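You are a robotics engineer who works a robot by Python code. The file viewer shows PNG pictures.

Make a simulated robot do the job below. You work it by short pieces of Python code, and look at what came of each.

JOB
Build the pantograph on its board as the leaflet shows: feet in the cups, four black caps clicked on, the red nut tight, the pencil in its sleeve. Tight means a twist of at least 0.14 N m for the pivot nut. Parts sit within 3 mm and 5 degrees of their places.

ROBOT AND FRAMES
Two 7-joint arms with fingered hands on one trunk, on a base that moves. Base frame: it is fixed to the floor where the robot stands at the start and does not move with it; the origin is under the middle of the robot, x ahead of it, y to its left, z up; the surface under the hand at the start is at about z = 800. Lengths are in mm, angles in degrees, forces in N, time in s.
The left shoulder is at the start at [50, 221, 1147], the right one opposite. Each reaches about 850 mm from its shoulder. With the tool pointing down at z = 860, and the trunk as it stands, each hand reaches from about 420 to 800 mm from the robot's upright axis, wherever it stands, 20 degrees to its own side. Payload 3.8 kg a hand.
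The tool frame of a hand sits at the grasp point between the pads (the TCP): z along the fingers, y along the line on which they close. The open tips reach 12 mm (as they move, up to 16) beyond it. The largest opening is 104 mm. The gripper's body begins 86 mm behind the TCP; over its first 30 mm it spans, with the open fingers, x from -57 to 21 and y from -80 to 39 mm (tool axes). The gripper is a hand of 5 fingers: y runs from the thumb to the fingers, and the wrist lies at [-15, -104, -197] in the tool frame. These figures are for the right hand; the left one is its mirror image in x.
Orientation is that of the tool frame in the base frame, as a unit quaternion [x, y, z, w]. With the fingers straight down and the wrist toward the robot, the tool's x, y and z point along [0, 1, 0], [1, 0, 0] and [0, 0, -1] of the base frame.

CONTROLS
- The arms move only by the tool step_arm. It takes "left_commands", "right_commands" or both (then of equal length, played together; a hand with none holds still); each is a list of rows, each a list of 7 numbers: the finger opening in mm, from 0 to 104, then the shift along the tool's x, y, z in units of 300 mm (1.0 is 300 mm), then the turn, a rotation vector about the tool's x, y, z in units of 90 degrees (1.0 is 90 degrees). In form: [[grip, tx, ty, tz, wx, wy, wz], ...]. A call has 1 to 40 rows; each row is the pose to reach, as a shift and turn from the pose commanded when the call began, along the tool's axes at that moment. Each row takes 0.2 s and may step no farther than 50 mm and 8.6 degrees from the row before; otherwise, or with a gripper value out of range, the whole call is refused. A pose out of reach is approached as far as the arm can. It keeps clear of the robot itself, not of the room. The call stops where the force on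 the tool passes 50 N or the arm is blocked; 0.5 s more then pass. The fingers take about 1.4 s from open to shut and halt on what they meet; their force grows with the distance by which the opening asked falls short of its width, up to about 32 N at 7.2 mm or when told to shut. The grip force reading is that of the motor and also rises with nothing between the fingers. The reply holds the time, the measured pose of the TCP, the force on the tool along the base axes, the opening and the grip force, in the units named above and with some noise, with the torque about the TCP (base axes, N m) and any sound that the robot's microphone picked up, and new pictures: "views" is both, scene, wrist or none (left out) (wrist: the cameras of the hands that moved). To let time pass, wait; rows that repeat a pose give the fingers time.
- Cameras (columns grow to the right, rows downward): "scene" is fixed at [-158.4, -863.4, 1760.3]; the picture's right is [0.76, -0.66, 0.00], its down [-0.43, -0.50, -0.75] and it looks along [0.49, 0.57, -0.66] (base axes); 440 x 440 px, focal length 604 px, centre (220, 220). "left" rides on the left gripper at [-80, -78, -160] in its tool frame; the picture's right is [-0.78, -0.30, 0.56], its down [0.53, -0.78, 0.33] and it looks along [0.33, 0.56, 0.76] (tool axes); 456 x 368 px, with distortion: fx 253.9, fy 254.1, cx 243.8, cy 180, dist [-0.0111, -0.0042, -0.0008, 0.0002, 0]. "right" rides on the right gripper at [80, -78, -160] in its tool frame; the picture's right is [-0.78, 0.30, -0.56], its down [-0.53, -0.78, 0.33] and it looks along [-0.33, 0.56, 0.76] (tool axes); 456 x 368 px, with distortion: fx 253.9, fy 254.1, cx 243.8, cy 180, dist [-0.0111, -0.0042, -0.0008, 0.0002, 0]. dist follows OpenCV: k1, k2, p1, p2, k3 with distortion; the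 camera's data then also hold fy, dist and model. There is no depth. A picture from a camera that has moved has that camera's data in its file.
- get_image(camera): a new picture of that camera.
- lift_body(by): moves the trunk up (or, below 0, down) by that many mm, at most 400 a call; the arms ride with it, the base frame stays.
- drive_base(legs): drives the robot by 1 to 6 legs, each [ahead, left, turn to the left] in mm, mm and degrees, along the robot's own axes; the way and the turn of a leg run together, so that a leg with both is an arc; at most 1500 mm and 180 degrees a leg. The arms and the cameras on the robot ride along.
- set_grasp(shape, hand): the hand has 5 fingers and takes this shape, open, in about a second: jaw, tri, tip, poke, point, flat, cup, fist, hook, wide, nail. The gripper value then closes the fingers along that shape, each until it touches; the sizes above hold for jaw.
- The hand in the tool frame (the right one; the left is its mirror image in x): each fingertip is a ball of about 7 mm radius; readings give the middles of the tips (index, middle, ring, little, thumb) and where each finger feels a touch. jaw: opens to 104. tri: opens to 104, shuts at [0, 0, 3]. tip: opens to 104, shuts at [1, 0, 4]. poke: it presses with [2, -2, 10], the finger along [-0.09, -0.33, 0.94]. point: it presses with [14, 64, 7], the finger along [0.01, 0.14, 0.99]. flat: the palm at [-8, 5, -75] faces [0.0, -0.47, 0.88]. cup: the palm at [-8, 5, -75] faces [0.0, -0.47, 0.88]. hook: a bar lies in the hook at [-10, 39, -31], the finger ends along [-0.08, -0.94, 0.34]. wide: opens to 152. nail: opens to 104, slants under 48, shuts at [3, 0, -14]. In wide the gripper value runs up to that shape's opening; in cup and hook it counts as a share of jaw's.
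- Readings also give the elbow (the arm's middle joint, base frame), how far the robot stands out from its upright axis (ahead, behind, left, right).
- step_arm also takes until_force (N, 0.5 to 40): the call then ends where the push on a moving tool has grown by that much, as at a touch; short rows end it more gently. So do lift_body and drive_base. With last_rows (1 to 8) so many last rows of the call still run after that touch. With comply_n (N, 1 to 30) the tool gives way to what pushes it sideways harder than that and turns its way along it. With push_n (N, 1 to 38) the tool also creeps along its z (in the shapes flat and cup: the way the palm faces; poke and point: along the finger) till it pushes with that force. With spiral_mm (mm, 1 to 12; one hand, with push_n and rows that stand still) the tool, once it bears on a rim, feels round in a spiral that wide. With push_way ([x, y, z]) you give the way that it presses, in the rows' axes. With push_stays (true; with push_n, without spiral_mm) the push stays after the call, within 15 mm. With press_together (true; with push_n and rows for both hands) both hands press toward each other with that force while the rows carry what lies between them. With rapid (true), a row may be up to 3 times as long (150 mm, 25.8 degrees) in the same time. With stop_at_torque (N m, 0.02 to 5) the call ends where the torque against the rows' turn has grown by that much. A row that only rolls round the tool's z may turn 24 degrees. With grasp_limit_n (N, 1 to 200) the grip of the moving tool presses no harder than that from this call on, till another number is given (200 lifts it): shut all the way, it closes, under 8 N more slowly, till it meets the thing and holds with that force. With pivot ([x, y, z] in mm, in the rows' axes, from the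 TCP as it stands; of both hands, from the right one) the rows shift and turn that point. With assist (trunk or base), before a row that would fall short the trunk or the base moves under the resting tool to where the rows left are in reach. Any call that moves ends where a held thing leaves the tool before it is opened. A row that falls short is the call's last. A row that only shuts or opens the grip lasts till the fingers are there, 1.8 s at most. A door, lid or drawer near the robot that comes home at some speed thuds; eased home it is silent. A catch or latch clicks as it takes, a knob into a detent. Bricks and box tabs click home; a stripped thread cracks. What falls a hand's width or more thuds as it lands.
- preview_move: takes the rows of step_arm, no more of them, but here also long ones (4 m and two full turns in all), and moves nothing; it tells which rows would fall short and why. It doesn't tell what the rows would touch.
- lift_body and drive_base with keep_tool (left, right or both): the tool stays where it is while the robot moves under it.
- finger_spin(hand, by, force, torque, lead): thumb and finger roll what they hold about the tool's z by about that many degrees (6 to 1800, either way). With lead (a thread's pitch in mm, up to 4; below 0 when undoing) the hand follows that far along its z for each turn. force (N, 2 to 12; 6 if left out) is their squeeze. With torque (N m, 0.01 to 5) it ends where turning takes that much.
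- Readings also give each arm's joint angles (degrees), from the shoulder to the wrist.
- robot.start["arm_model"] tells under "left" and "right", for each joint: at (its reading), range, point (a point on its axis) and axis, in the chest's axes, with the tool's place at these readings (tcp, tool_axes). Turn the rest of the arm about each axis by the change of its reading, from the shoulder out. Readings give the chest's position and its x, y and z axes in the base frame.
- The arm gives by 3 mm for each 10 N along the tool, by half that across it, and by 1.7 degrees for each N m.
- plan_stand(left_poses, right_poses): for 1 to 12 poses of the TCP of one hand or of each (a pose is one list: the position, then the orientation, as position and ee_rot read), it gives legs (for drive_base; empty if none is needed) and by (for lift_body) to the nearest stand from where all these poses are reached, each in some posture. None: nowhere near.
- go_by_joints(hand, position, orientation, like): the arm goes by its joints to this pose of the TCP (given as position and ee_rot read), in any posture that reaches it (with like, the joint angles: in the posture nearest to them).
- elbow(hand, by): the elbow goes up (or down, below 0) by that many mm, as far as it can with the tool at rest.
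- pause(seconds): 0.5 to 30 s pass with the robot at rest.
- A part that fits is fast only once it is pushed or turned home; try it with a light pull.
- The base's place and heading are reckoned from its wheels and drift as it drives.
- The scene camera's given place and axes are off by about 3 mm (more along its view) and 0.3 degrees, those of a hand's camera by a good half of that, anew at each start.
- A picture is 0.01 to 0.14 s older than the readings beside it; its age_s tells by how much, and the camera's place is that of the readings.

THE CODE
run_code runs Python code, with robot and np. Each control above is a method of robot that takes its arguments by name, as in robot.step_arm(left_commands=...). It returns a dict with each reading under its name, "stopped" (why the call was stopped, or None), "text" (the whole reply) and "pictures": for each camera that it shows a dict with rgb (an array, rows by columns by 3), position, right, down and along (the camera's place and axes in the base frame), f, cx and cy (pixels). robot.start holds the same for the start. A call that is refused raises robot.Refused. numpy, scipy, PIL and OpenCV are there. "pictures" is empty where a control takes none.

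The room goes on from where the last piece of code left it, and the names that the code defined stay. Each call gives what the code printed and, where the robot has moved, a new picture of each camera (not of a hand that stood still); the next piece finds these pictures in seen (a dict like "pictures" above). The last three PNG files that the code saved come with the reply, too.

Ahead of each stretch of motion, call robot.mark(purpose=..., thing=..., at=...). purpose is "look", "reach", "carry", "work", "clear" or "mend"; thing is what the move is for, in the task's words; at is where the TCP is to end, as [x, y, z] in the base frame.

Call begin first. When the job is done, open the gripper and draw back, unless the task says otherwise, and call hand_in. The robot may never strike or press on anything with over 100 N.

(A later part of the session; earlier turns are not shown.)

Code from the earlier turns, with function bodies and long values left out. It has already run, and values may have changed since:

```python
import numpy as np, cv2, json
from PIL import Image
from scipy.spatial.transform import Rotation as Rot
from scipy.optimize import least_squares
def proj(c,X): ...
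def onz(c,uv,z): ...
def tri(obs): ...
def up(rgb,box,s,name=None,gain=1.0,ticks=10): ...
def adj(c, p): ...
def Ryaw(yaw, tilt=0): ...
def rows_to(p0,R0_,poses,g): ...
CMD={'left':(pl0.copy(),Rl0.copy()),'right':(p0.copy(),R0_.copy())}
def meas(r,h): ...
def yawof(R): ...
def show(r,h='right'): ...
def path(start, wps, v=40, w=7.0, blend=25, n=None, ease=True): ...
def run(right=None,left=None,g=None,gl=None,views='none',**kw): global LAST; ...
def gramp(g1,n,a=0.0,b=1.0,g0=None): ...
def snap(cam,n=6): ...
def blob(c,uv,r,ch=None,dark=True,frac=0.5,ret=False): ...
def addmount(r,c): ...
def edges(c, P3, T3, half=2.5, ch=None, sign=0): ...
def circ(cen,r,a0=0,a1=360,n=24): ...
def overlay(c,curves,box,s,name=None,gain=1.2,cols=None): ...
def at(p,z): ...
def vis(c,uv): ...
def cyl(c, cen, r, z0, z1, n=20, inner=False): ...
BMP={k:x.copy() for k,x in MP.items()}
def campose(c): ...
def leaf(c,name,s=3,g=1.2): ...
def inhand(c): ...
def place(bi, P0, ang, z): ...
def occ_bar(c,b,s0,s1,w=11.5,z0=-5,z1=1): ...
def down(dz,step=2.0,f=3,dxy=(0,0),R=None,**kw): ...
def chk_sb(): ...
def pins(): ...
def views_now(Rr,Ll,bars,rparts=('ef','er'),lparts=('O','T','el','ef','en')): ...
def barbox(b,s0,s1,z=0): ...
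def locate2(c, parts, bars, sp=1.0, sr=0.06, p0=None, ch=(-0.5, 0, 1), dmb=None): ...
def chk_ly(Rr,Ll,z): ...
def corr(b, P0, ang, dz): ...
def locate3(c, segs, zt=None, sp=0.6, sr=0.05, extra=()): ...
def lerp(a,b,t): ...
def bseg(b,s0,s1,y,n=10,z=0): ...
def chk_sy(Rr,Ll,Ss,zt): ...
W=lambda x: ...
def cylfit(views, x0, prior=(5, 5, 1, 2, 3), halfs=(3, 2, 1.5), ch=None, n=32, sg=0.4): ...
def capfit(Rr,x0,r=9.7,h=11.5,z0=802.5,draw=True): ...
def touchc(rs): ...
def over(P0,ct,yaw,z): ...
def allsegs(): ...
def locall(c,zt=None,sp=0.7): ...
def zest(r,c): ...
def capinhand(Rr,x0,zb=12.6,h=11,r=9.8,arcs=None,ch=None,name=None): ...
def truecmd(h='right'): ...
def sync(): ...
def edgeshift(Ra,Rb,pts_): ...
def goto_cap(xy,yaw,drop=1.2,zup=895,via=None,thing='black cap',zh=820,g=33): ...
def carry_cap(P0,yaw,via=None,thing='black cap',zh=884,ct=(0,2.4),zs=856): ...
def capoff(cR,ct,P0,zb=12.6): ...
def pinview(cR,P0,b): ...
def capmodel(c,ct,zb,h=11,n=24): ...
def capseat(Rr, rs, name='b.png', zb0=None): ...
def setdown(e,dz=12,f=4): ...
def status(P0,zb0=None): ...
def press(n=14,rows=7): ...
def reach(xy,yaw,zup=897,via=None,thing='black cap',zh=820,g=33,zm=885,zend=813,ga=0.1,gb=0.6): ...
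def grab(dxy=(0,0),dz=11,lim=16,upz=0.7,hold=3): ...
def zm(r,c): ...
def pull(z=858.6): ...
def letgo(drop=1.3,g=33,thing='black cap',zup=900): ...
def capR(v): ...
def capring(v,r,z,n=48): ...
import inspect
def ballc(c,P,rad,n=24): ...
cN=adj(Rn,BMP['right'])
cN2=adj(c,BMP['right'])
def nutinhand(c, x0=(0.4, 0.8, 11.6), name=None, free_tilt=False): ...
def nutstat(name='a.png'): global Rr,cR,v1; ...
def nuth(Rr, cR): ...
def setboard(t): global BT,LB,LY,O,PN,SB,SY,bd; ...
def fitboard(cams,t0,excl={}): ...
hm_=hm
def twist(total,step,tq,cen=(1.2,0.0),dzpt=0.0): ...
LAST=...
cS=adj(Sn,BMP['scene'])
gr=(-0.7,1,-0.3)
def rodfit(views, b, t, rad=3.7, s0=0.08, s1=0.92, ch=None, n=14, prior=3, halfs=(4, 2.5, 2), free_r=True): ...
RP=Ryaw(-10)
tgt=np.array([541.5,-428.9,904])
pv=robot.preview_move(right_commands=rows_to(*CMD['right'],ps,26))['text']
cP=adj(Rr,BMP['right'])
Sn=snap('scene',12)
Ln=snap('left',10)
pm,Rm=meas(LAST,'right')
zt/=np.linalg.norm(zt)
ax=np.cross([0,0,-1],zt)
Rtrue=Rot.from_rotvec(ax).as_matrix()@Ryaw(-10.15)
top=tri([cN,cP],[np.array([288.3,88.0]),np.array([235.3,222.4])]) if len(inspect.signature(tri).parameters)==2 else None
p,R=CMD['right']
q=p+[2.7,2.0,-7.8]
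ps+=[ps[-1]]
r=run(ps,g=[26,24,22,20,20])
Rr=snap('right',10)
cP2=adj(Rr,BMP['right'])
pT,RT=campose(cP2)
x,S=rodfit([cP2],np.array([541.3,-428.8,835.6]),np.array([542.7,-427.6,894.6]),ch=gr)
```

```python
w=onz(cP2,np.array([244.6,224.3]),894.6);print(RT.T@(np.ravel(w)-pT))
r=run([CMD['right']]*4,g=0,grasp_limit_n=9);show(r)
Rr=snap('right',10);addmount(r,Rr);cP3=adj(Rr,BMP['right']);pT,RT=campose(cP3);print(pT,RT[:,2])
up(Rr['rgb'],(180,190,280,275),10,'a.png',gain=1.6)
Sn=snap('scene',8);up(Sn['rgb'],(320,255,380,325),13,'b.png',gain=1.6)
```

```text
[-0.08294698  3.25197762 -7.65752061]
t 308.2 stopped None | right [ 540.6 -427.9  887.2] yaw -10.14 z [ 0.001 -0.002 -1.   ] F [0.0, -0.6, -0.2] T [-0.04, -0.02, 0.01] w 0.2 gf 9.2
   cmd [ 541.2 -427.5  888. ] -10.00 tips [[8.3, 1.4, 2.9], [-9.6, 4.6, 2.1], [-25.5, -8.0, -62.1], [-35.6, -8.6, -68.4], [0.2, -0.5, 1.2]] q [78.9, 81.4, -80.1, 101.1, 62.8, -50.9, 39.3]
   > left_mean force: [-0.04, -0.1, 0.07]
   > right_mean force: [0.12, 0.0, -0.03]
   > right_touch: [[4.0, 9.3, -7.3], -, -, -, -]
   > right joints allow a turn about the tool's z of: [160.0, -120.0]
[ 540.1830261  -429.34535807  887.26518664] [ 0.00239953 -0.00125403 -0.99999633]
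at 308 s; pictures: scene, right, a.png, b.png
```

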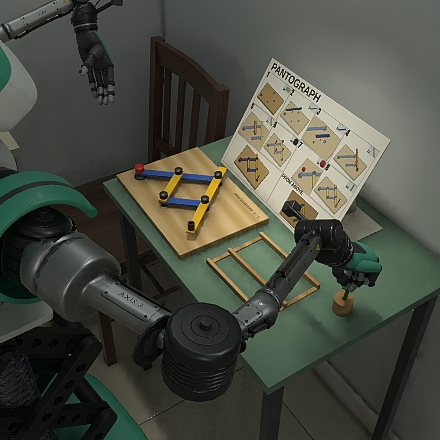

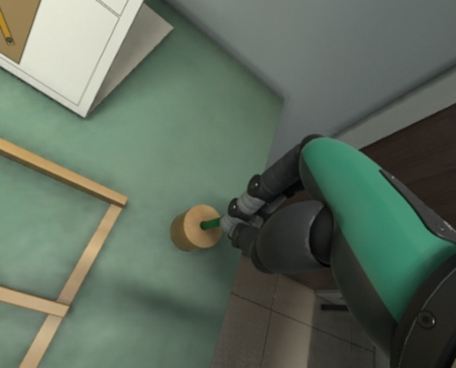

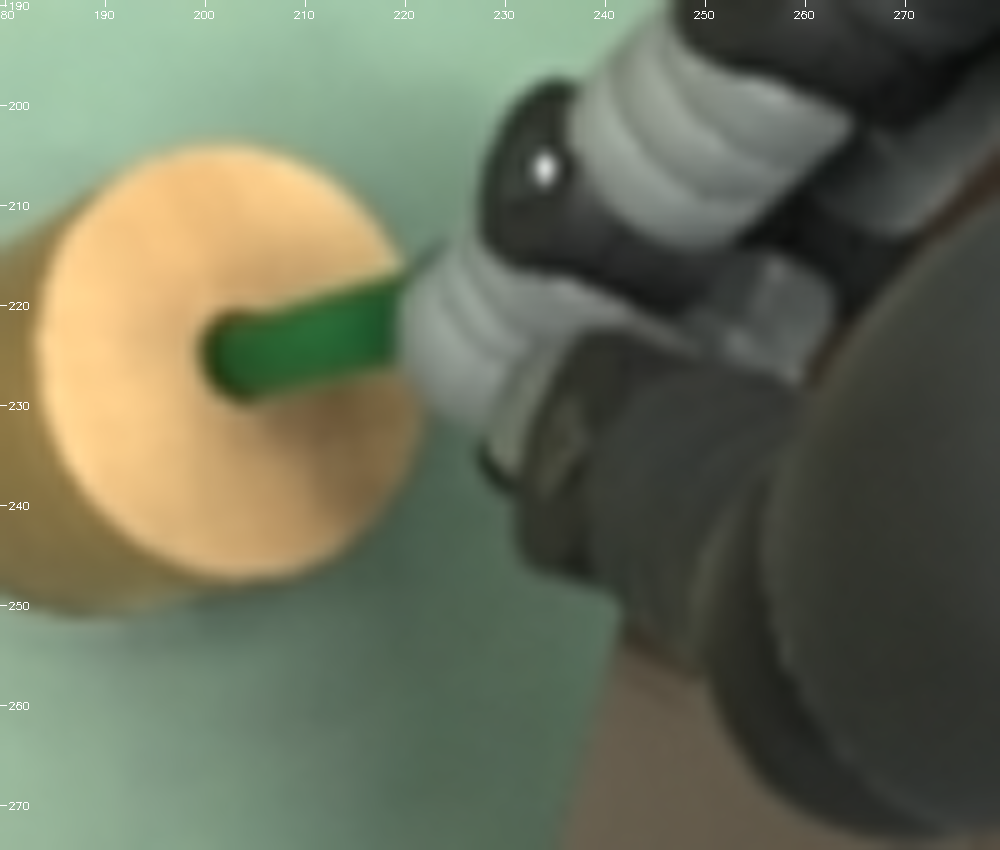

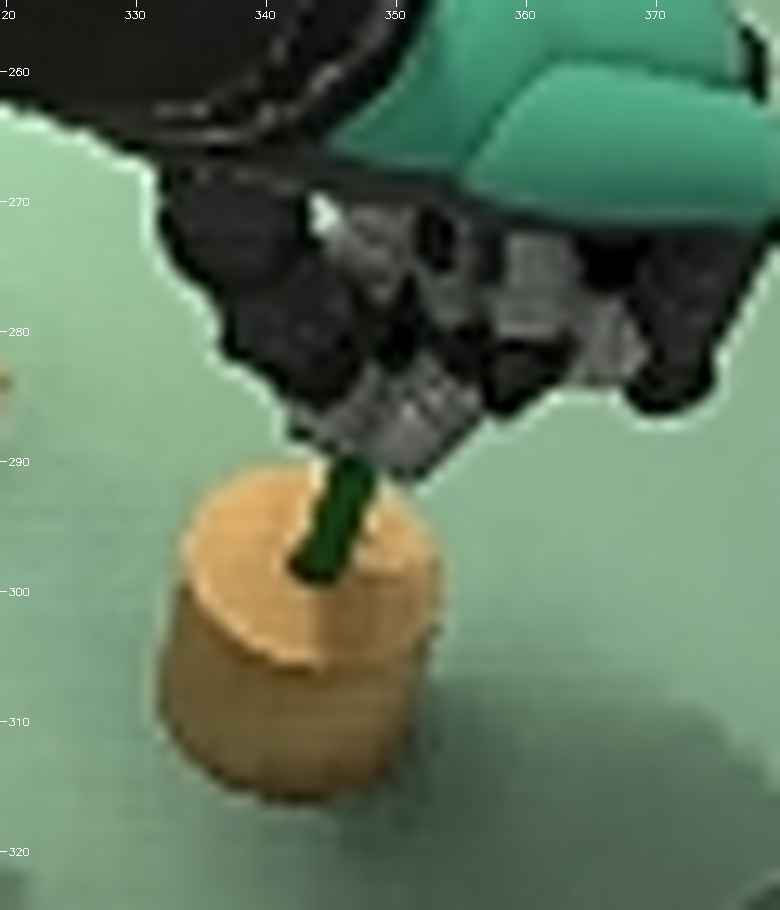

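```python
cS3=adj(Sn,BMP['scene'])
def holderfit(views,x0,tilt=True,r_=20,h_=35,n=60,free=False,halfs=(4,2.5,1.8),name=None):
    ang=np.linspace(0,2*np.pi,n,endpoint=False);v=np.r_[x0,0,0,r_,h_].astype(float);v0=v.copy()
    def pts(v):
        Rt=Rot.from_rotvec([v[3],v[4],0]).as_matrix();o=[]
        for zz in (0,v[6]):
            o.append((v[:3]+np.c_[v[5]*np.cos(ang),v[5]*np.sin(ang),np.full(n,zz)]@Rt.T,np.c_[-np.sin(ang),np.cos(ang),0*ang]@Rt.T))
        return np.r_[o[0][0],o[1][0]],np.r_[o[0][1],o[1][1]]
    for hh in halfs:
        M=[]
        for c in views:
            P,T=pts(v);d=c['position'][:2]-v[:2];d/=np.linalg.norm(d);fr=np.c_[np.cos(ang),np.sin(ang)]@d
            uv,nn,g=edges(c,P,T,hh);ok=(g>4)&np.r_[fr>0.3,np.ones(n,bool)]&vis({**c,'cam':'scene'},uv);M.append((uv,nn,ok))
        def f(w,sep=False):
            r=[(((proj(c,pts(w)[0])-uv)*nn).sum(1)/0.3)[ok] for c,(uv,nn,ok) in zip(views,M)]
            return r if sep else np.concatenate(r+[(w-v0)/np.array([10,10,5 if tilt else 0.01,0.3 if tilt else 1e-4,0.3 if tilt else 1e-4,2 if free else 0.01,3 if free else 0.01])])
        v=least_squares(f,v,loss='cauchy').x
    print('holder',v[:3].round(2),'tilt',np.degrees(v[3:5]).round(1),v[5:].round(2),[(len(r),round(float(np.median(abs(r)))*0.3,2)) for r in f(v,True)]);return v,pts(v)[0]
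h0,_=holderfit([cS,cN,cP2],[541,-429,800.4],free=True)
print(onz(cP3,np.array([202.5,225.3]),835.5),onz(cS3,np.array([343.4,298]),835.5))
b=np.ravel(onz(cP3,np.array([202.5,225.3]),835.5))
h1,Pp=holderfit([cS3,cP3],[b[0],b[1],800.4],r_=h0[5],h_=h0[6])
overlay(cP3,[Pp],(160,190,260,270),9,'a.png',gain=1.5);overlay(cS3,[Pp],(320,275,370,325),15,'b.png',gain=1.5)
```

```text
holder [ 541.08 -429.47  801.35] tilt [-0.5 -1. ] [19.71 34.62] [(84, 0.24), (81, 0.09), (79, 1.19)]
[ 552.39638534 -421.56774678  835.5       ] [ 551.12150967 -419.17163913  835.5       ]
holder [ 552.55 -421.02  803.11] tilt [ 1.3 -0.7] [19.71 34.62] [(83, 0.79), (84, 0.1)]
at 308 s; pictures: a.png, b.png
```

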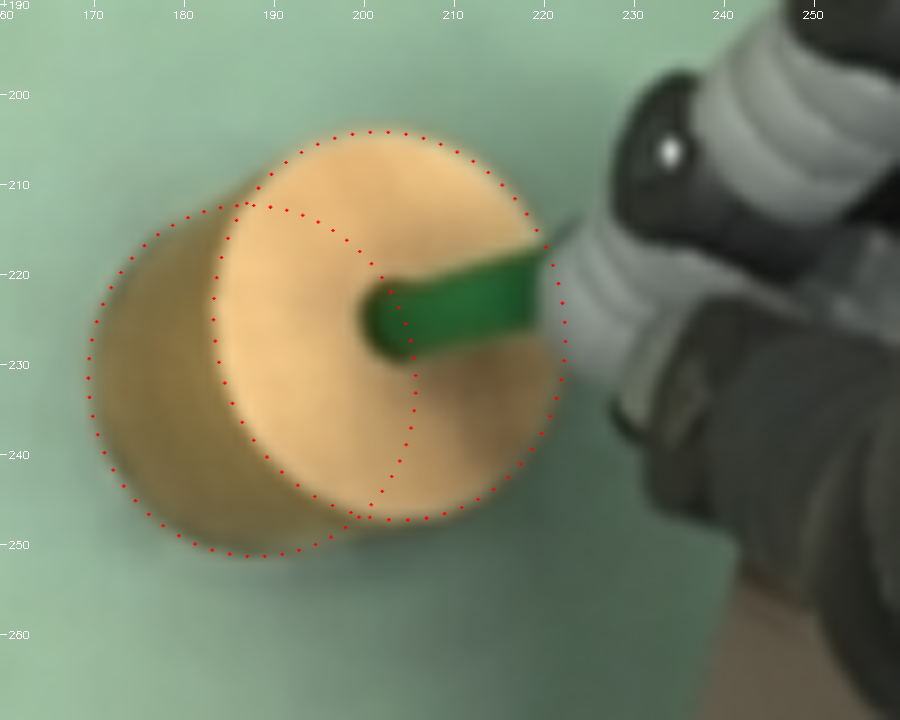

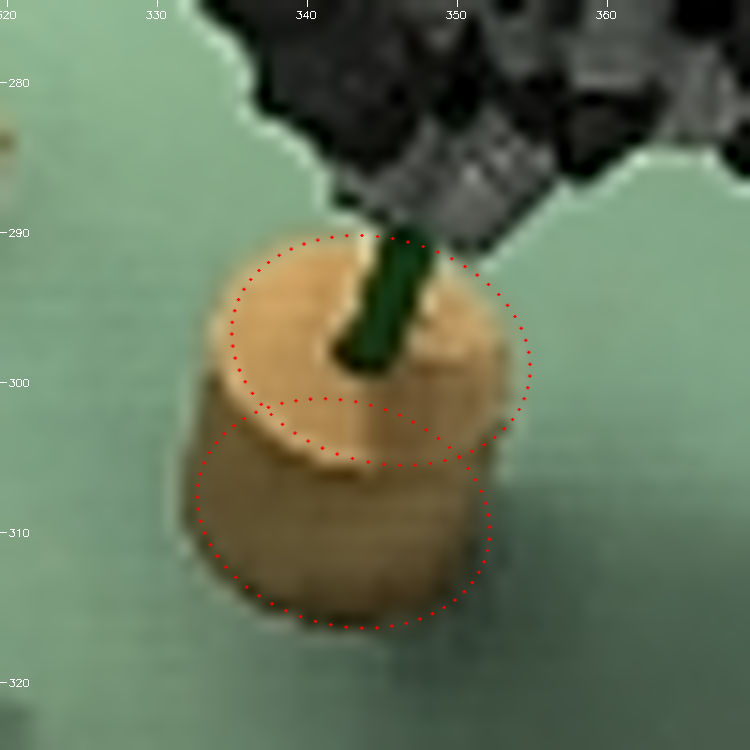

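```python
x,S=rodfit([cS3,cP3],np.array([551.8,-420.5,835.6]),np.array([551,-424,860.]),s0=0.12,s1=0.85,prior=6,free_r=False)
B_=np.r_[x[:2],835.6];T_=np.r_[x[2:4],860];a=(T_-B_)/24.4;print('lean',np.degrees(np.arctan(a[:2])))
pT,RT=campose(cP3)
for z in (884,894.6): print(z,RT.T@(B_+a*(z-835.6)-pT))
overlay(cP3,[S[1],np.array([B_+a*z for z in np.arange(0,60,3)])],(180,190,280,275),10,'a.png',gain=1.8);overlay(cS3,[S[0],np.array([B_+a*z for z in np.arange(0,60,3)])],(325,270,370,320),16,'b.png',gain=1.8)
```

```text
rod [ 551.34 -420.54  550.89 -423.63    3.7 ] [(28, 0.0), (28, 0.29)]
lean [-1.04837852 -7.21884353]
884 [4.43460717 9.63415894 3.28646848]
894.6 [ 3.07014052  9.70606906 -7.31227442]
at 308 s; pictures: a.png, b.png
```

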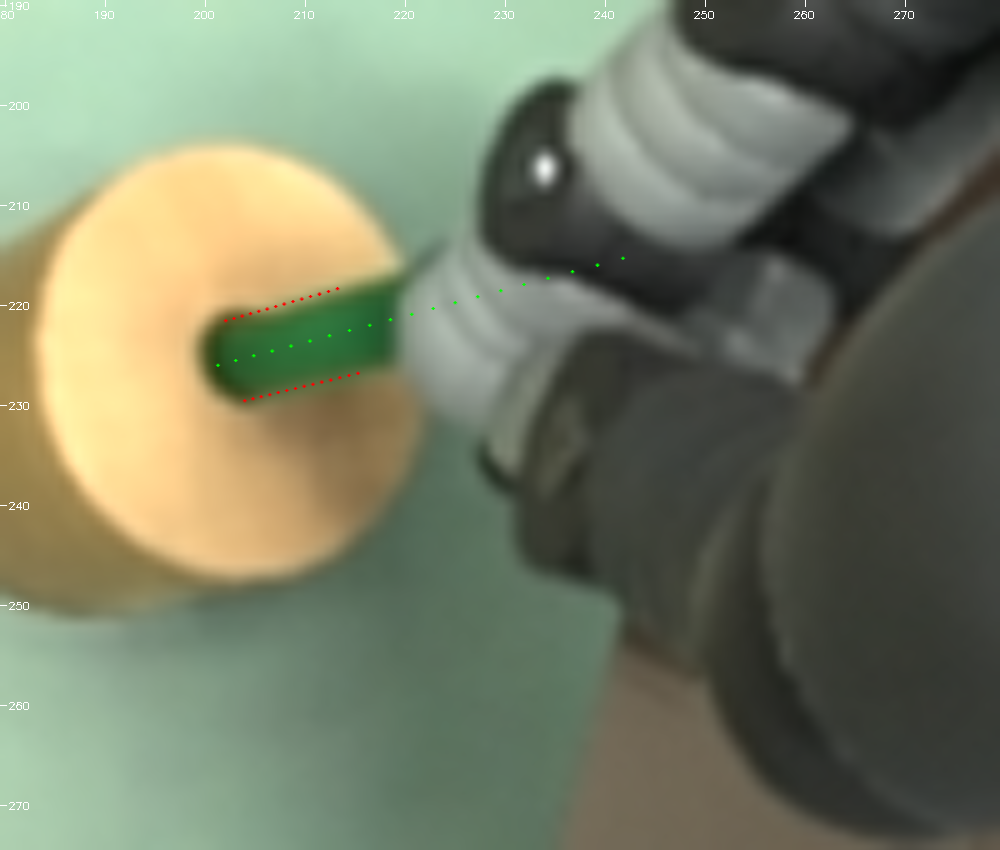

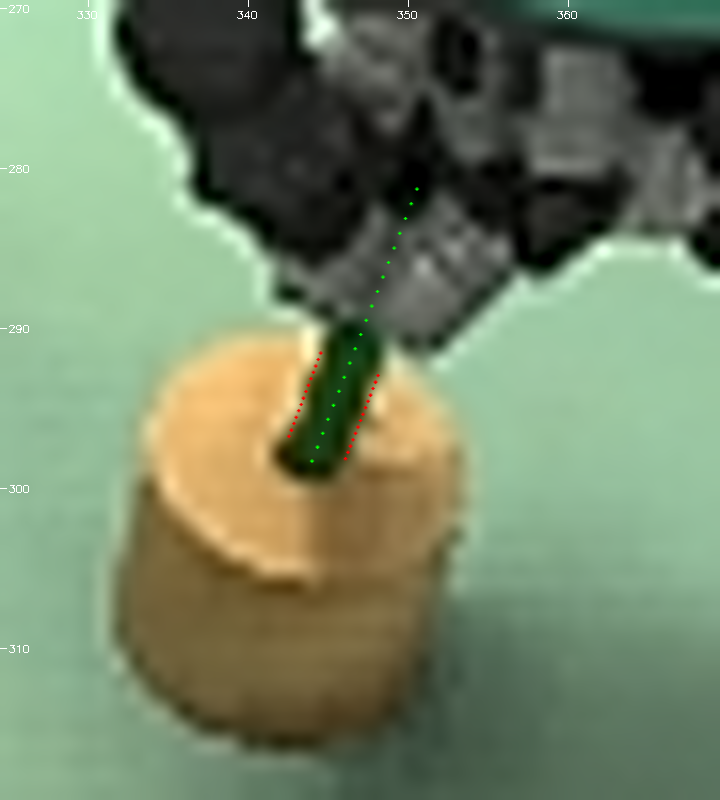

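```python
p,R=CMD['right']
robot.mark(purpose='mend',thing='pencil',at=[551,-422,915])
ps=[(p+[0.3,dy,dz],R) for dy,dz in ((1,1),(2.5,3),(4,6),(5,10),(5.5,15),(6,20),(6,25),(6,28))]
r=run(ps,g=0);show(r)
Rr=snap('right',8);addmount(r,Rr);cP4=adj(Rr,BMP['right']);Sn=snap('scene',8);cS4=adj(Sn,BMP['scene'])
up(Rr['rgb'],(160,190,270,275),9,'a.png',gain=1.6);up(Sn['rgb'],(320,250,380,325),12,'b.png',gain=1.6)
```

```text
t 310.1 stopped None | right [ 542.4 -422.5  916.3] yaw -10.14 z [ 0.001 -0.002 -1.   ] F [0.0, 0.0, -0.1] T [0.02, -0.02, 0.02] w 0.2 gf 8.4
   cmd [ 541.5 -421.5  916. ] -10.00 tips [[8.3, 1.4, 2.9], [-8.4, 5.5, 2.8], [-25.2, -3.5, -66.0], [-37.2, -6.1, -70.6], [-0.4, -0.2, 0.4]] q [83.1, 81.4, -80.8, 102.0, 64.5, -54.5, 38.7]
   > right_touch: [[4.0, 9.4, -6.8], -, -, -, -]
   > right joints allow a turn about the tool's z of: [160.0, -120.0]
at 310 s; pictures: scene, right, a.png, b.png
```

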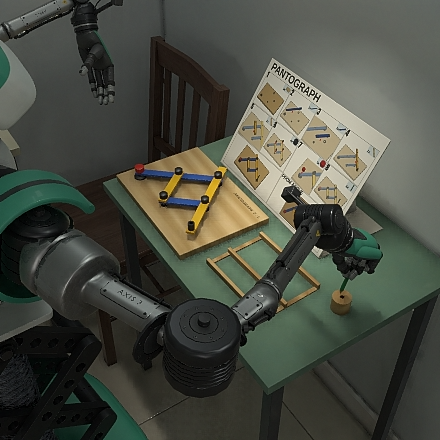

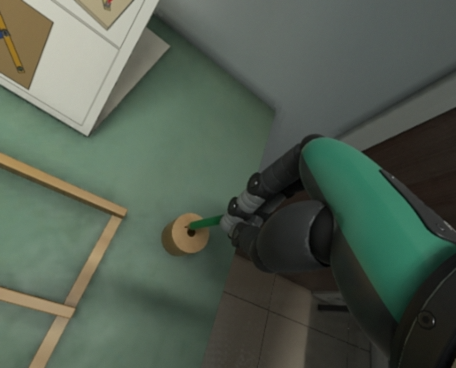

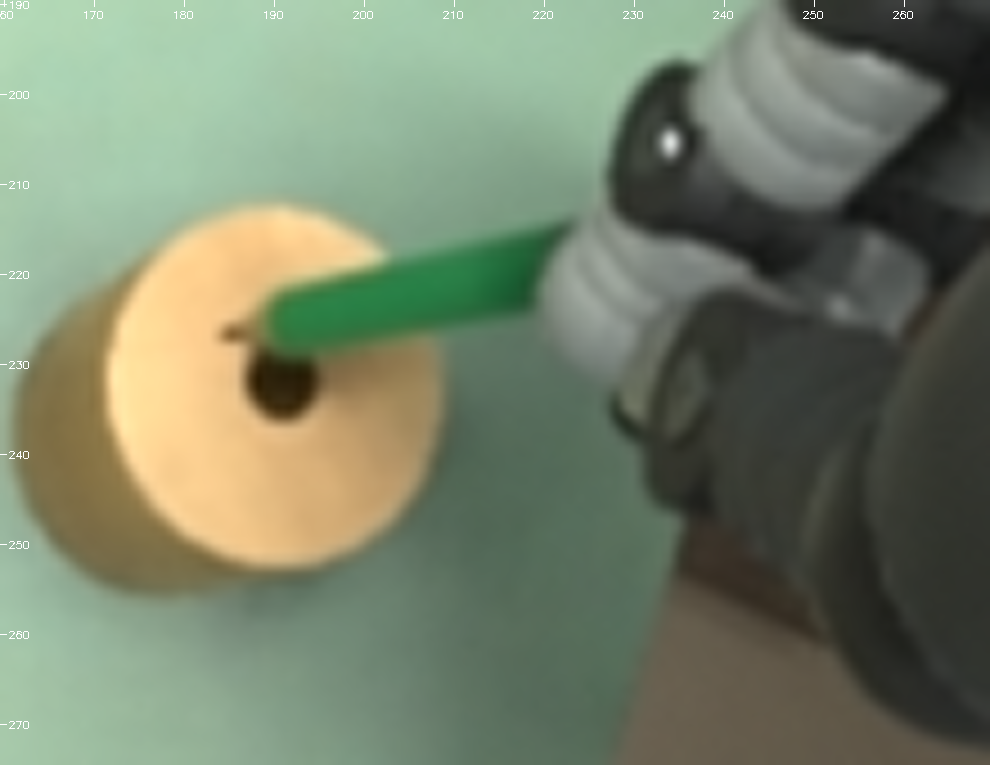

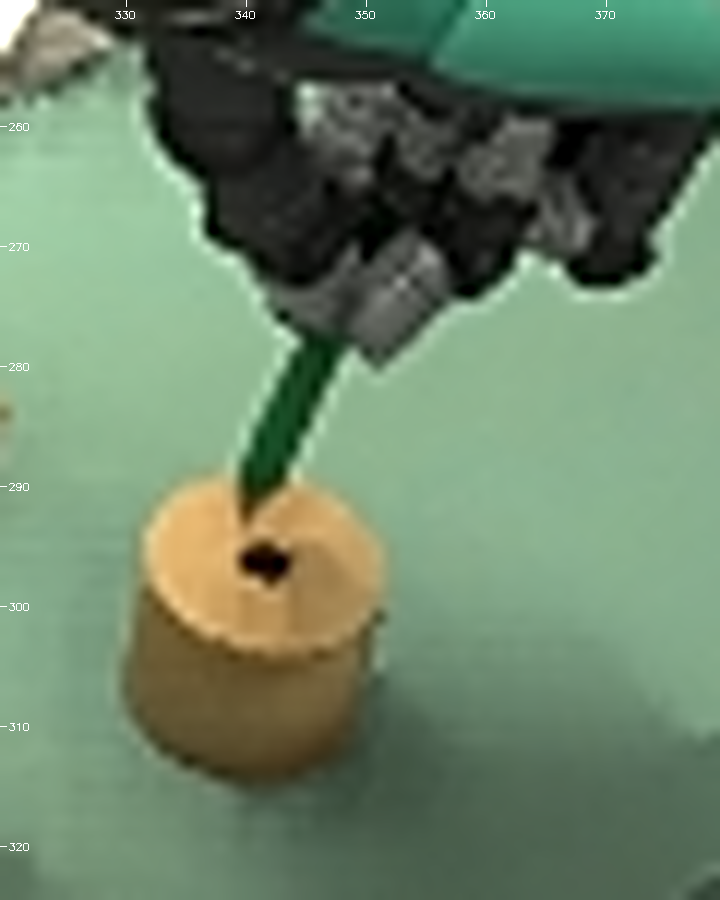

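```python
def tri2(obs):
    s=least_squares(lambda w:np.concatenate([np.ravel(proj(c,w))-np.array(u) for c,u in obs]),np.array([550,-410,845.]));print('tri',s.x.round(2),s.fun.round(2));return s.x
tip=tri2([(cP4,(184.0,226.8)),(cS4,(339.7,293.4))])
hole=tri2([(cP4,(191.0,232.0)),(cS4,(341.5,296.2))])
pT,RT=campose(cP4);print(pT,'tip in tool',RT.T@(tip-pT))
top=pT+RT@np.array([1,9.5,-5.]);d=(top-tip)/(top-tip)[2]
x,S=rodfit([cS4,cP4],tip+d*14,tip+d*48,s0=0.0,s1=1,prior=5,free_r=False)
B_=np.r_[x[:2],tip[2]+14];T_=np.r_[x[2:4],tip[2]+48];a=(T_-B_)/34;print('lean',np.degrees(np.arctan(a[:2])))
for z in (0,tip[2]*0+pT[2]-tip[2],pT[2]+7-tip[2]): print(round(z,1),RT.T@(B_+a*(z-14)-pT))
overlay(cP4,[S[1],np.array([B_+a*z for z in np.arange(-14,70,3)])],(170,190,270,260),10,'a.png',gain=1.5);overlay(cS4,[S[0],np.array([B_+a*z for z in np.arange(-14,70,3)])],(325,260,370,310),16,'b.png',gain=1.8)
Ln=snap('left',12);cL=locall(Ln,sp=1.0);t=fitboard([cS4,adj(Ln,BMP['left'])],BT)
cL=locall(Ln,sp=1.0)
xs=cylfit([cS4,cL],[440.5,-66,843.5,8,20],prior=(5,5,.01,2,4))
overlay(cL,[cyl(cL,xs[:2],xs[3],xs[2],xs[2]+xs[4],48)[0]],(416,125,456,165),20,'c.png',gain=2.5)
```

```text
tri [ 555.57 -406.64  835.85] [-0.16  0.15  0.41 -0.19]
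tri [ 552.32 -414.64  837.06] [-0.26  0.24  0.67 -0.31]
[ 541.36849552 -421.60110827  916.78645984] tip in tool [17.46725757 11.12670138 80.91846913]
rod [ 554.43 -408.1   553.72 -414.13    3.7 ] [(28, 0.01), (28, 0.1)]
lean [ -1.1837354  -10.05694045]
0 [18.32799686 10.11030147 80.9126804 ]
80.9 [ 3.64190546 11.21147242  0.0217001 ]
87.9 [ 2.37180581 11.30670517 -6.9740078 ]
view [ 0.37 -0.45  0.67  0.01 -0.01 -0.01] [(30, - [30, 38, 13, 7, 8, 8, 8, 8, 8, 8, 8, 8, 8, 8, 8, 8]
scene [(30, -0.2), (37, -0.0), (26, 0.2), (24, 0.0), (8, -0.2), (8, 0.9), (8, 0.8), (8, -0.1), (8, -0.1), (8, 0.2), (8, -0.3), (8, -0.7), (8, -0.2), (8, -0.3), (8, -0.4), (8, -0.3)]
left [(30, 0.2), (38, 0.4), (13, -0.2), (7, 0.0), (8, -0.1), (8, -0.2), (8, -0.0), (8, -0.4), (8, 0.6), (8, 0.7), (8, -0.8), (8, -0.8), (8, -0.8), (8, -0.8), (8, 0.2), (8, 0.2)]
board shift [ 1.9   5.33 -1.4 ] O [481.77 191.69 820.29]
view [ 0.29 -0.27  0.79  0.    0.   -0.03] [(30, - [30, 38, 13, 7, 8, 8, 8, 8, 8, 8, 8, 8, 8, 8, 8, 8]
cyl [441.43 -66.72 843.5    6.    20.35] [(32, 0.18), (20, 0.2)]
at 310 s; pictures: a.png, b.png, c.png
```

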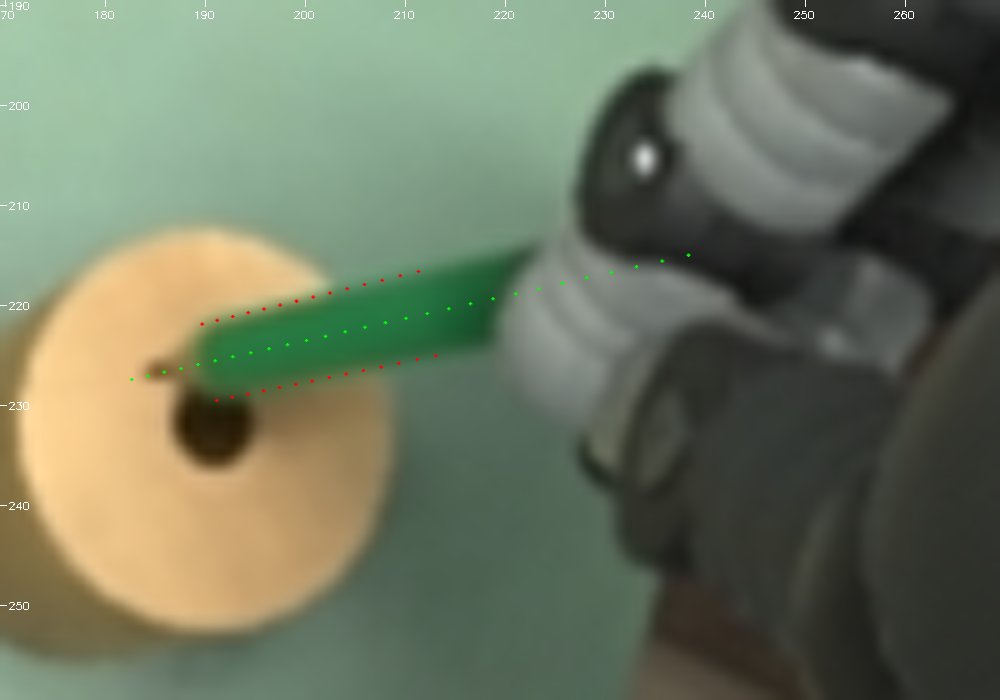

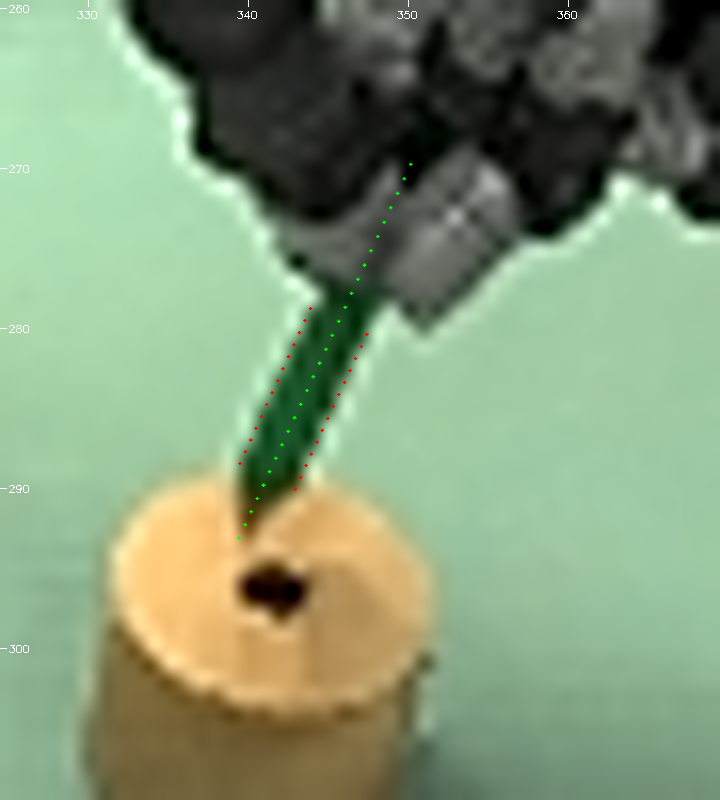

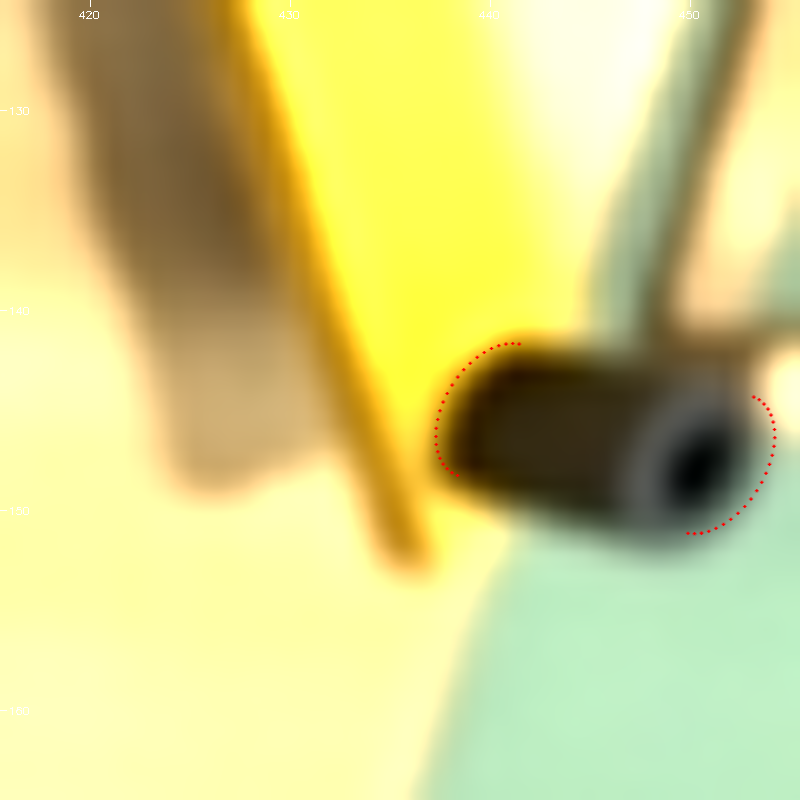

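```python
TIP=np.array([16.9,11.4,81.0]);AX=np.array([0.175,-0.005,1.0]);AX/=np.linalg.norm(AX)
def Rpen(yaw,ax=None):
    ax=AX if ax is None else ax;w=np.cross(ax,[0,0,1]);w=w/np.linalg.norm(w)*np.arccos(ax[2]);return Ryaw(yaw)@Rot.from_rotvec(w).as_matrix()
SL=np.array([440.6,-66.4,862.5]);Rs=Rpen(-10);print(Rs@AX)
tgt=SL+[0,0,8]-Rs@TIP;print(tgt)
p,R=CMD['right']
ps=path((p,R),[(p+[0,0,22],R),(p+[-8,35,52],R),(tgt+[5,-30,20],Rs),(tgt+[0,0,14],Rs),(tgt,Rs)],v=24,w=4,blend=16);ps+=[ps[-1]]
pv=robot.preview_move(right_commands=rows_to(*CMD['right'],ps,0))['text'];print(len(ps),pv[:300]);assert 'fall short' not in pv
print(np.round([a+b@TIP for a,b in ps],0))
robot.mark(purpose='carry',thing='pencil',at=(tgt-[0,0,48]).tolist())
r=run(ps,g=0);show(r)
Rr=snap('right',10);addmount(r,Rr);cR=locall(Rr,(r['right_position'][2]+campose(adj(Rr,BMP['right']))[0][2])/2)
Sn=snap('scene',10);cS=adj(Sn,BMP['scene']);Ln=snap('left',10);cL=locall(Ln,sp=1.0)
up(Rr['rgb'],(155,195,245,265),11,'a.png',gain=1.5);up(Sn['rgb'],(165,175,220,245),13,'b.png',gain=1.5);up(Ln['rgb'],(416,125,456,165),18,'c.png',gain=1.8)
```

```text
[-0. -0. -1.]
[428.50635408 -66.99830775 953.14354637]
21 every row is in reach
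right fingertips at the last pose, as now bent (base frame): [[431.0, -60.0, 948.0], [432.0, -77.0, 951.0], [422.0, -79.0, 1022.0], [418.0, -89.0, 1029.0], [429.0, -67.0, 952.0]]
[[ 556. -407.  843.]
 [ 554. -401.  860.]
 [ 551. -385.  875.]
 [ 546. -367.  886.]
 [ 538. -346.  887.]
 [ 531. -326.  887.]
 [ 523. -305.  888.]
 [ 515. -284.  888.]
 [ 508. -263.  888.]
 [ 500. -243.  888.]
 [ 492. -222.  889.]
 [ 484. -201.  889.]
 [ 477. -180.  889.]
 [ 469. -160.  889.]
 [ 461. -139.  890.]
 [ 454. -118.  890.]
 [ 447.  -97.  890.]
 [ 442.  -76.  885.]
 [ 441.  -66.  876.]
 [ 441.  -66.  870.]
 [ 441.  -66.  870.]]
t 314.5 stopped None | right [429.3 -66.2 952.2] yaw -10.15 z [-0.025 -0.172 -0.985] F [-0.8, -0.9, 0.6] T [-0.01, 0.0, -0.03] w 0.2 gf 9.0
   cmd [428.5 -67.  953.1] -9.98 tips [[8.3, 1.4, 2.9], [-8.4, 5.5, 2.8], [-25.2, -3.5, -66.0], [-37.2, -6.1, -70.6], [-0.4, -0.2, 0.4]] q [98.3, 33.6, -91.2, 125.2, 54.2, -104.1, 94.1]
   > right joints allow a turn about the tool's z of: [110.0, -250.0]
view [-0.03  0.65  0.21 -0.06  0.03 -0.05] [(15, 0 [15, 19, 23, 0, 8, 8, 8, 8, 8, 1, 8, 8, 8, 8, 8]
TCP [427.83 -65.96 953.16] -9.99 [-0.0246 -0.1724 -0.9847]
view [ 0.28 -0.33  0.79 -0.    0.01 -0.03] [(30, - [30, 38, 13, 7, 8, 8, 8, 8, 8, 8, 8, 8, 8, 8, 8, 8]
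at 315 s; pictures: scene, right, a.png, b.png, c.png
```

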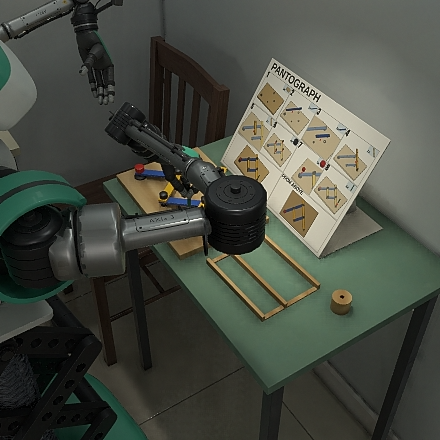

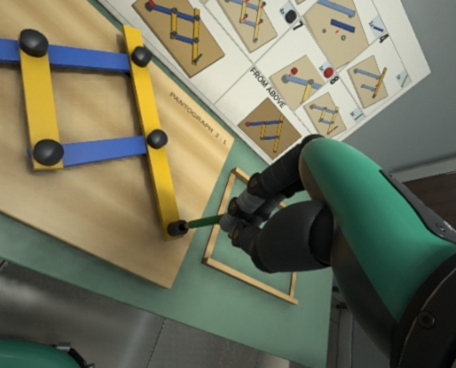

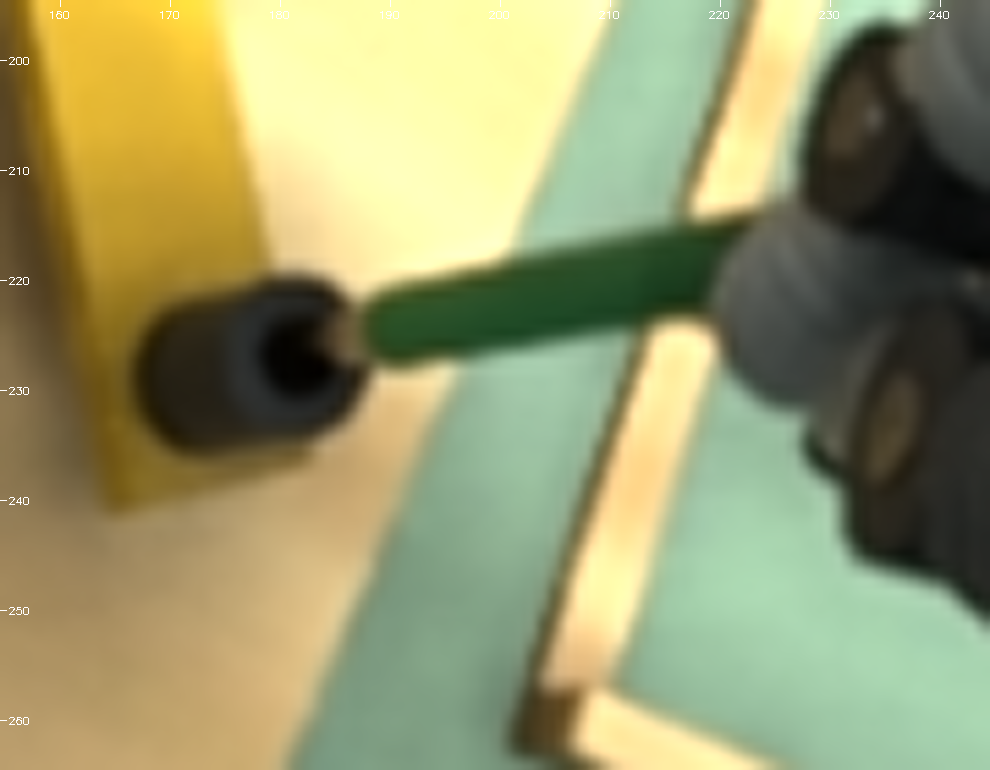

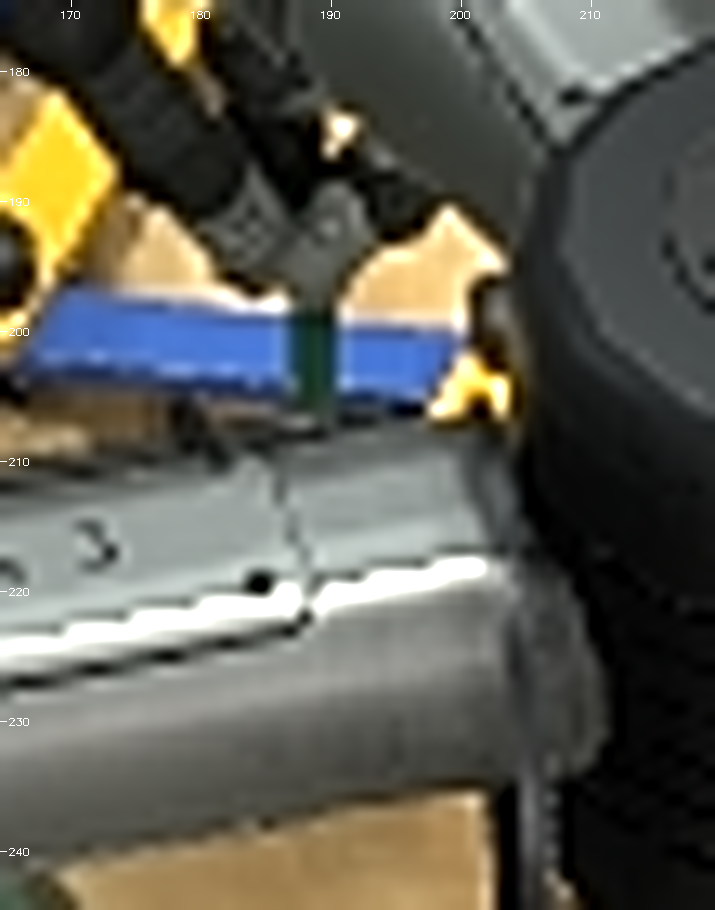

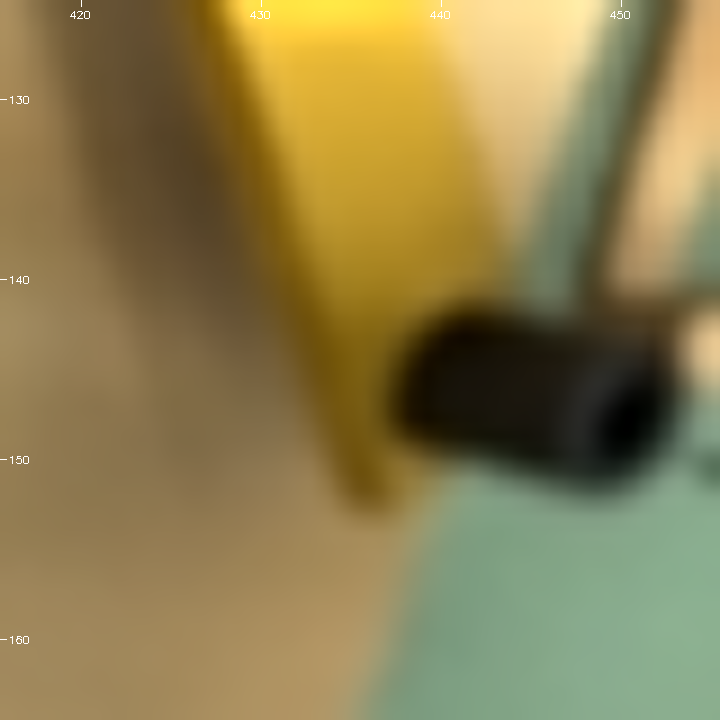

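```python
def tri2(obs,x0=(440,-66,865.)):
    s=least_squares(lambda w:np.concatenate([np.ravel(proj(c,w))-np.array(u) for c,u in obs]),np.array(x0));print('tri',s.x.round(2),s.fun.round(2));return s.x
hm=np.zeros_like(hm_)
xs=cylfit([cR,cL],[440.5,-66.5,843.5,7.5,19],prior=(5,5,1,2,4),n=48);hm=hm_
hole=tri2([(cR,(181.8,227.0)),(cL,(449.9,147.8))])
pT,RT=campose(cR);tp=pT+RT@TIP;print('model tip',tp,proj(cR,tp),proj(cL,tp))
x,S=rodfit([cR],tp+[0,0,13],tp+[0,0,50],s0=0.05,s1=1,prior=3,free_r=False,ch=None)
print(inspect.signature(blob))
overlay(cR,[S[0],cyl(cR,xs[:2],xs[3],xs[2],xs[2]+xs[4],48)[0],np.array([tp+[0,0,z] for z in np.arange(-24,60,4)])],(162,210,212,245),20,'a.png',gain=2.0)
overlay(cL,[cyl(cL,xs[:2],xs[3],xs[2],xs[2]+xs[4],48)[0],np.array([tp+[0,0,z] for z in np.arange(-24,5,4)])],(432,135,456,159),35,'c.png',gain=2.0)
overlay(cS,[np.array([tp+[0,0,z] for z in np.arange(0,90,4)])],(175,185,205,215),25,'b.png',gain=2.0)
```

```text
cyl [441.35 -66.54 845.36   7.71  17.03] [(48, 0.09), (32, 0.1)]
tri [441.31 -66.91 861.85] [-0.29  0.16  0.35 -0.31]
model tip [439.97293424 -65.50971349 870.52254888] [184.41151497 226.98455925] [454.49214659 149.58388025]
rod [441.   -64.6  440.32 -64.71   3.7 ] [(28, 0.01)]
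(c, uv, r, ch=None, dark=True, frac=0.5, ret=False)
at 315 s; pictures: a.png, c.png, b.png
```

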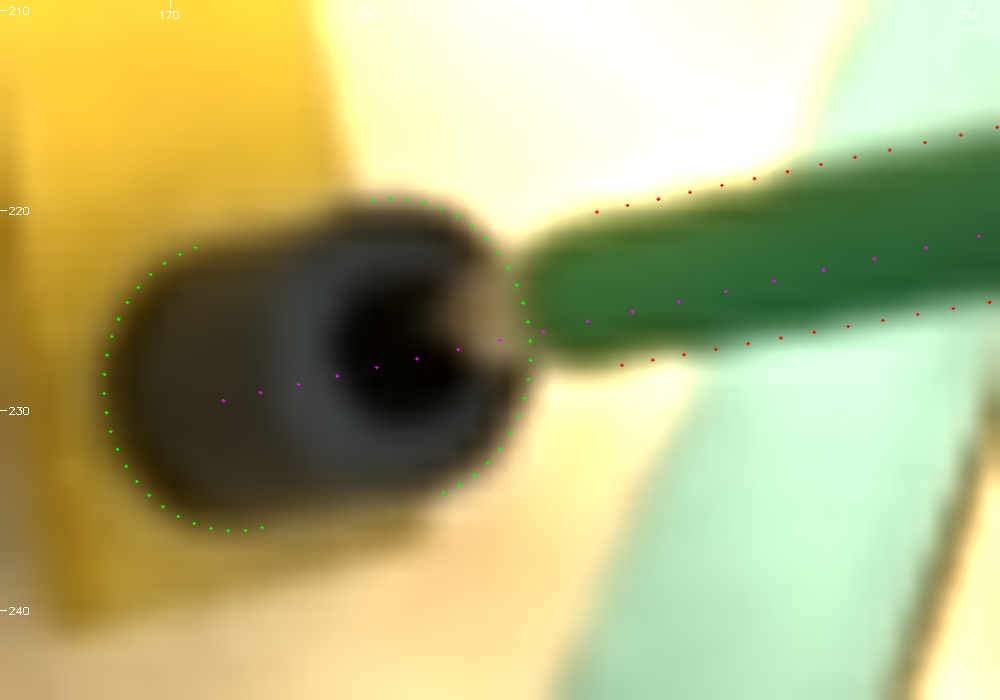

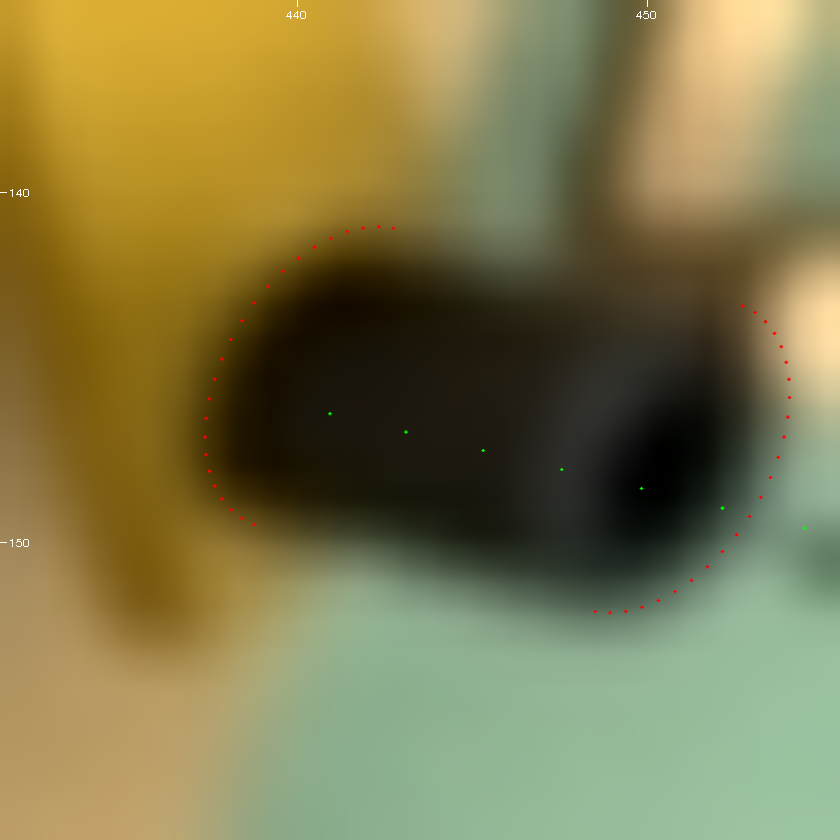

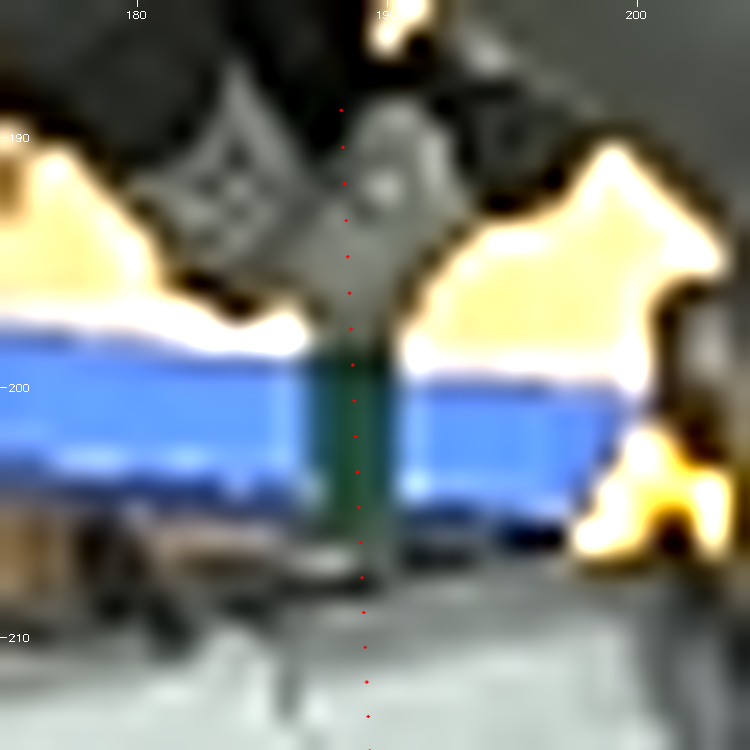

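```python
for u in ((182.3,225.8),(183.3,225.6)):
    for v in ((454.3,150.6),(453.8,150.4)):
        t_=tri2([(cR,u),(cL,v)]);print('   tool',(RT.T@(t_-pT)).round(1))
# with the known length
for u in ((182.3,225.8),(183.3,225.6)):
    for z in (868,869.5,871):
        w=np.ravel(onz(cR,np.array(u),z));print(u,w.round(1),proj(cL,w).round(1),(RT.T@(w-pT)).round(1))
a_=up(cP4['rgb'],(175,212,215,237),20,None,1.6);b_=up(cR['rgb'],(175,212,215,237),20,None,2.6)
Image.fromarray(np.r_[a_,b_]).save('a.png')
print(cL['position'],cR['position'])
```

```text
tri [439.44 -61.45 873.41] [ 0.03 -0.02 -0.04  0.04]
   tool [20.2 10.2 77.5]
tri [439.66 -61.87 872.4 ] [-0.07  0.04  0.08 -0.07]
   tool [20.  10.5 78.5]
tri [439.8  -62.26 873.27] [-0.24  0.13  0.3  -0.26]
   tool [19.5 10.7 77.7]
tri [440.02 -62.69 872.26] [-0.34  0.19  0.43 -0.37]
   tool [19.3 11.  78.8]
(182.3, 225.8) [441.1 -64.2 868. ] [452.5 148.7] [18.8 12.2 83.2]
(182.3, 225.8) [440.6 -63.4 869.5] [453.  149.2] [19.2 11.7 81.6]
(182.3, 225.8) [440.1 -62.7 871. ] [453.5 149.8] [19.6 11.1 80. ]
(183.3, 225.6) [441.6 -65.2 868. ] [453.1 148.3] [17.9 13.  83.4]
(183.3, 225.6) [441.2 -64.4 869.5] [453.6 148.8] [18.3 12.4 81.8]
(183.3, 225.6) [440.7 -63.6 871. ] [454.  149.4] [18.7 11.8 80.2]
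[ 574.67155018  370.31839399 1177.01737686] [ 371.0841319    53.16858637 1097.43083865]
at 315 s; pictures: a.png
```

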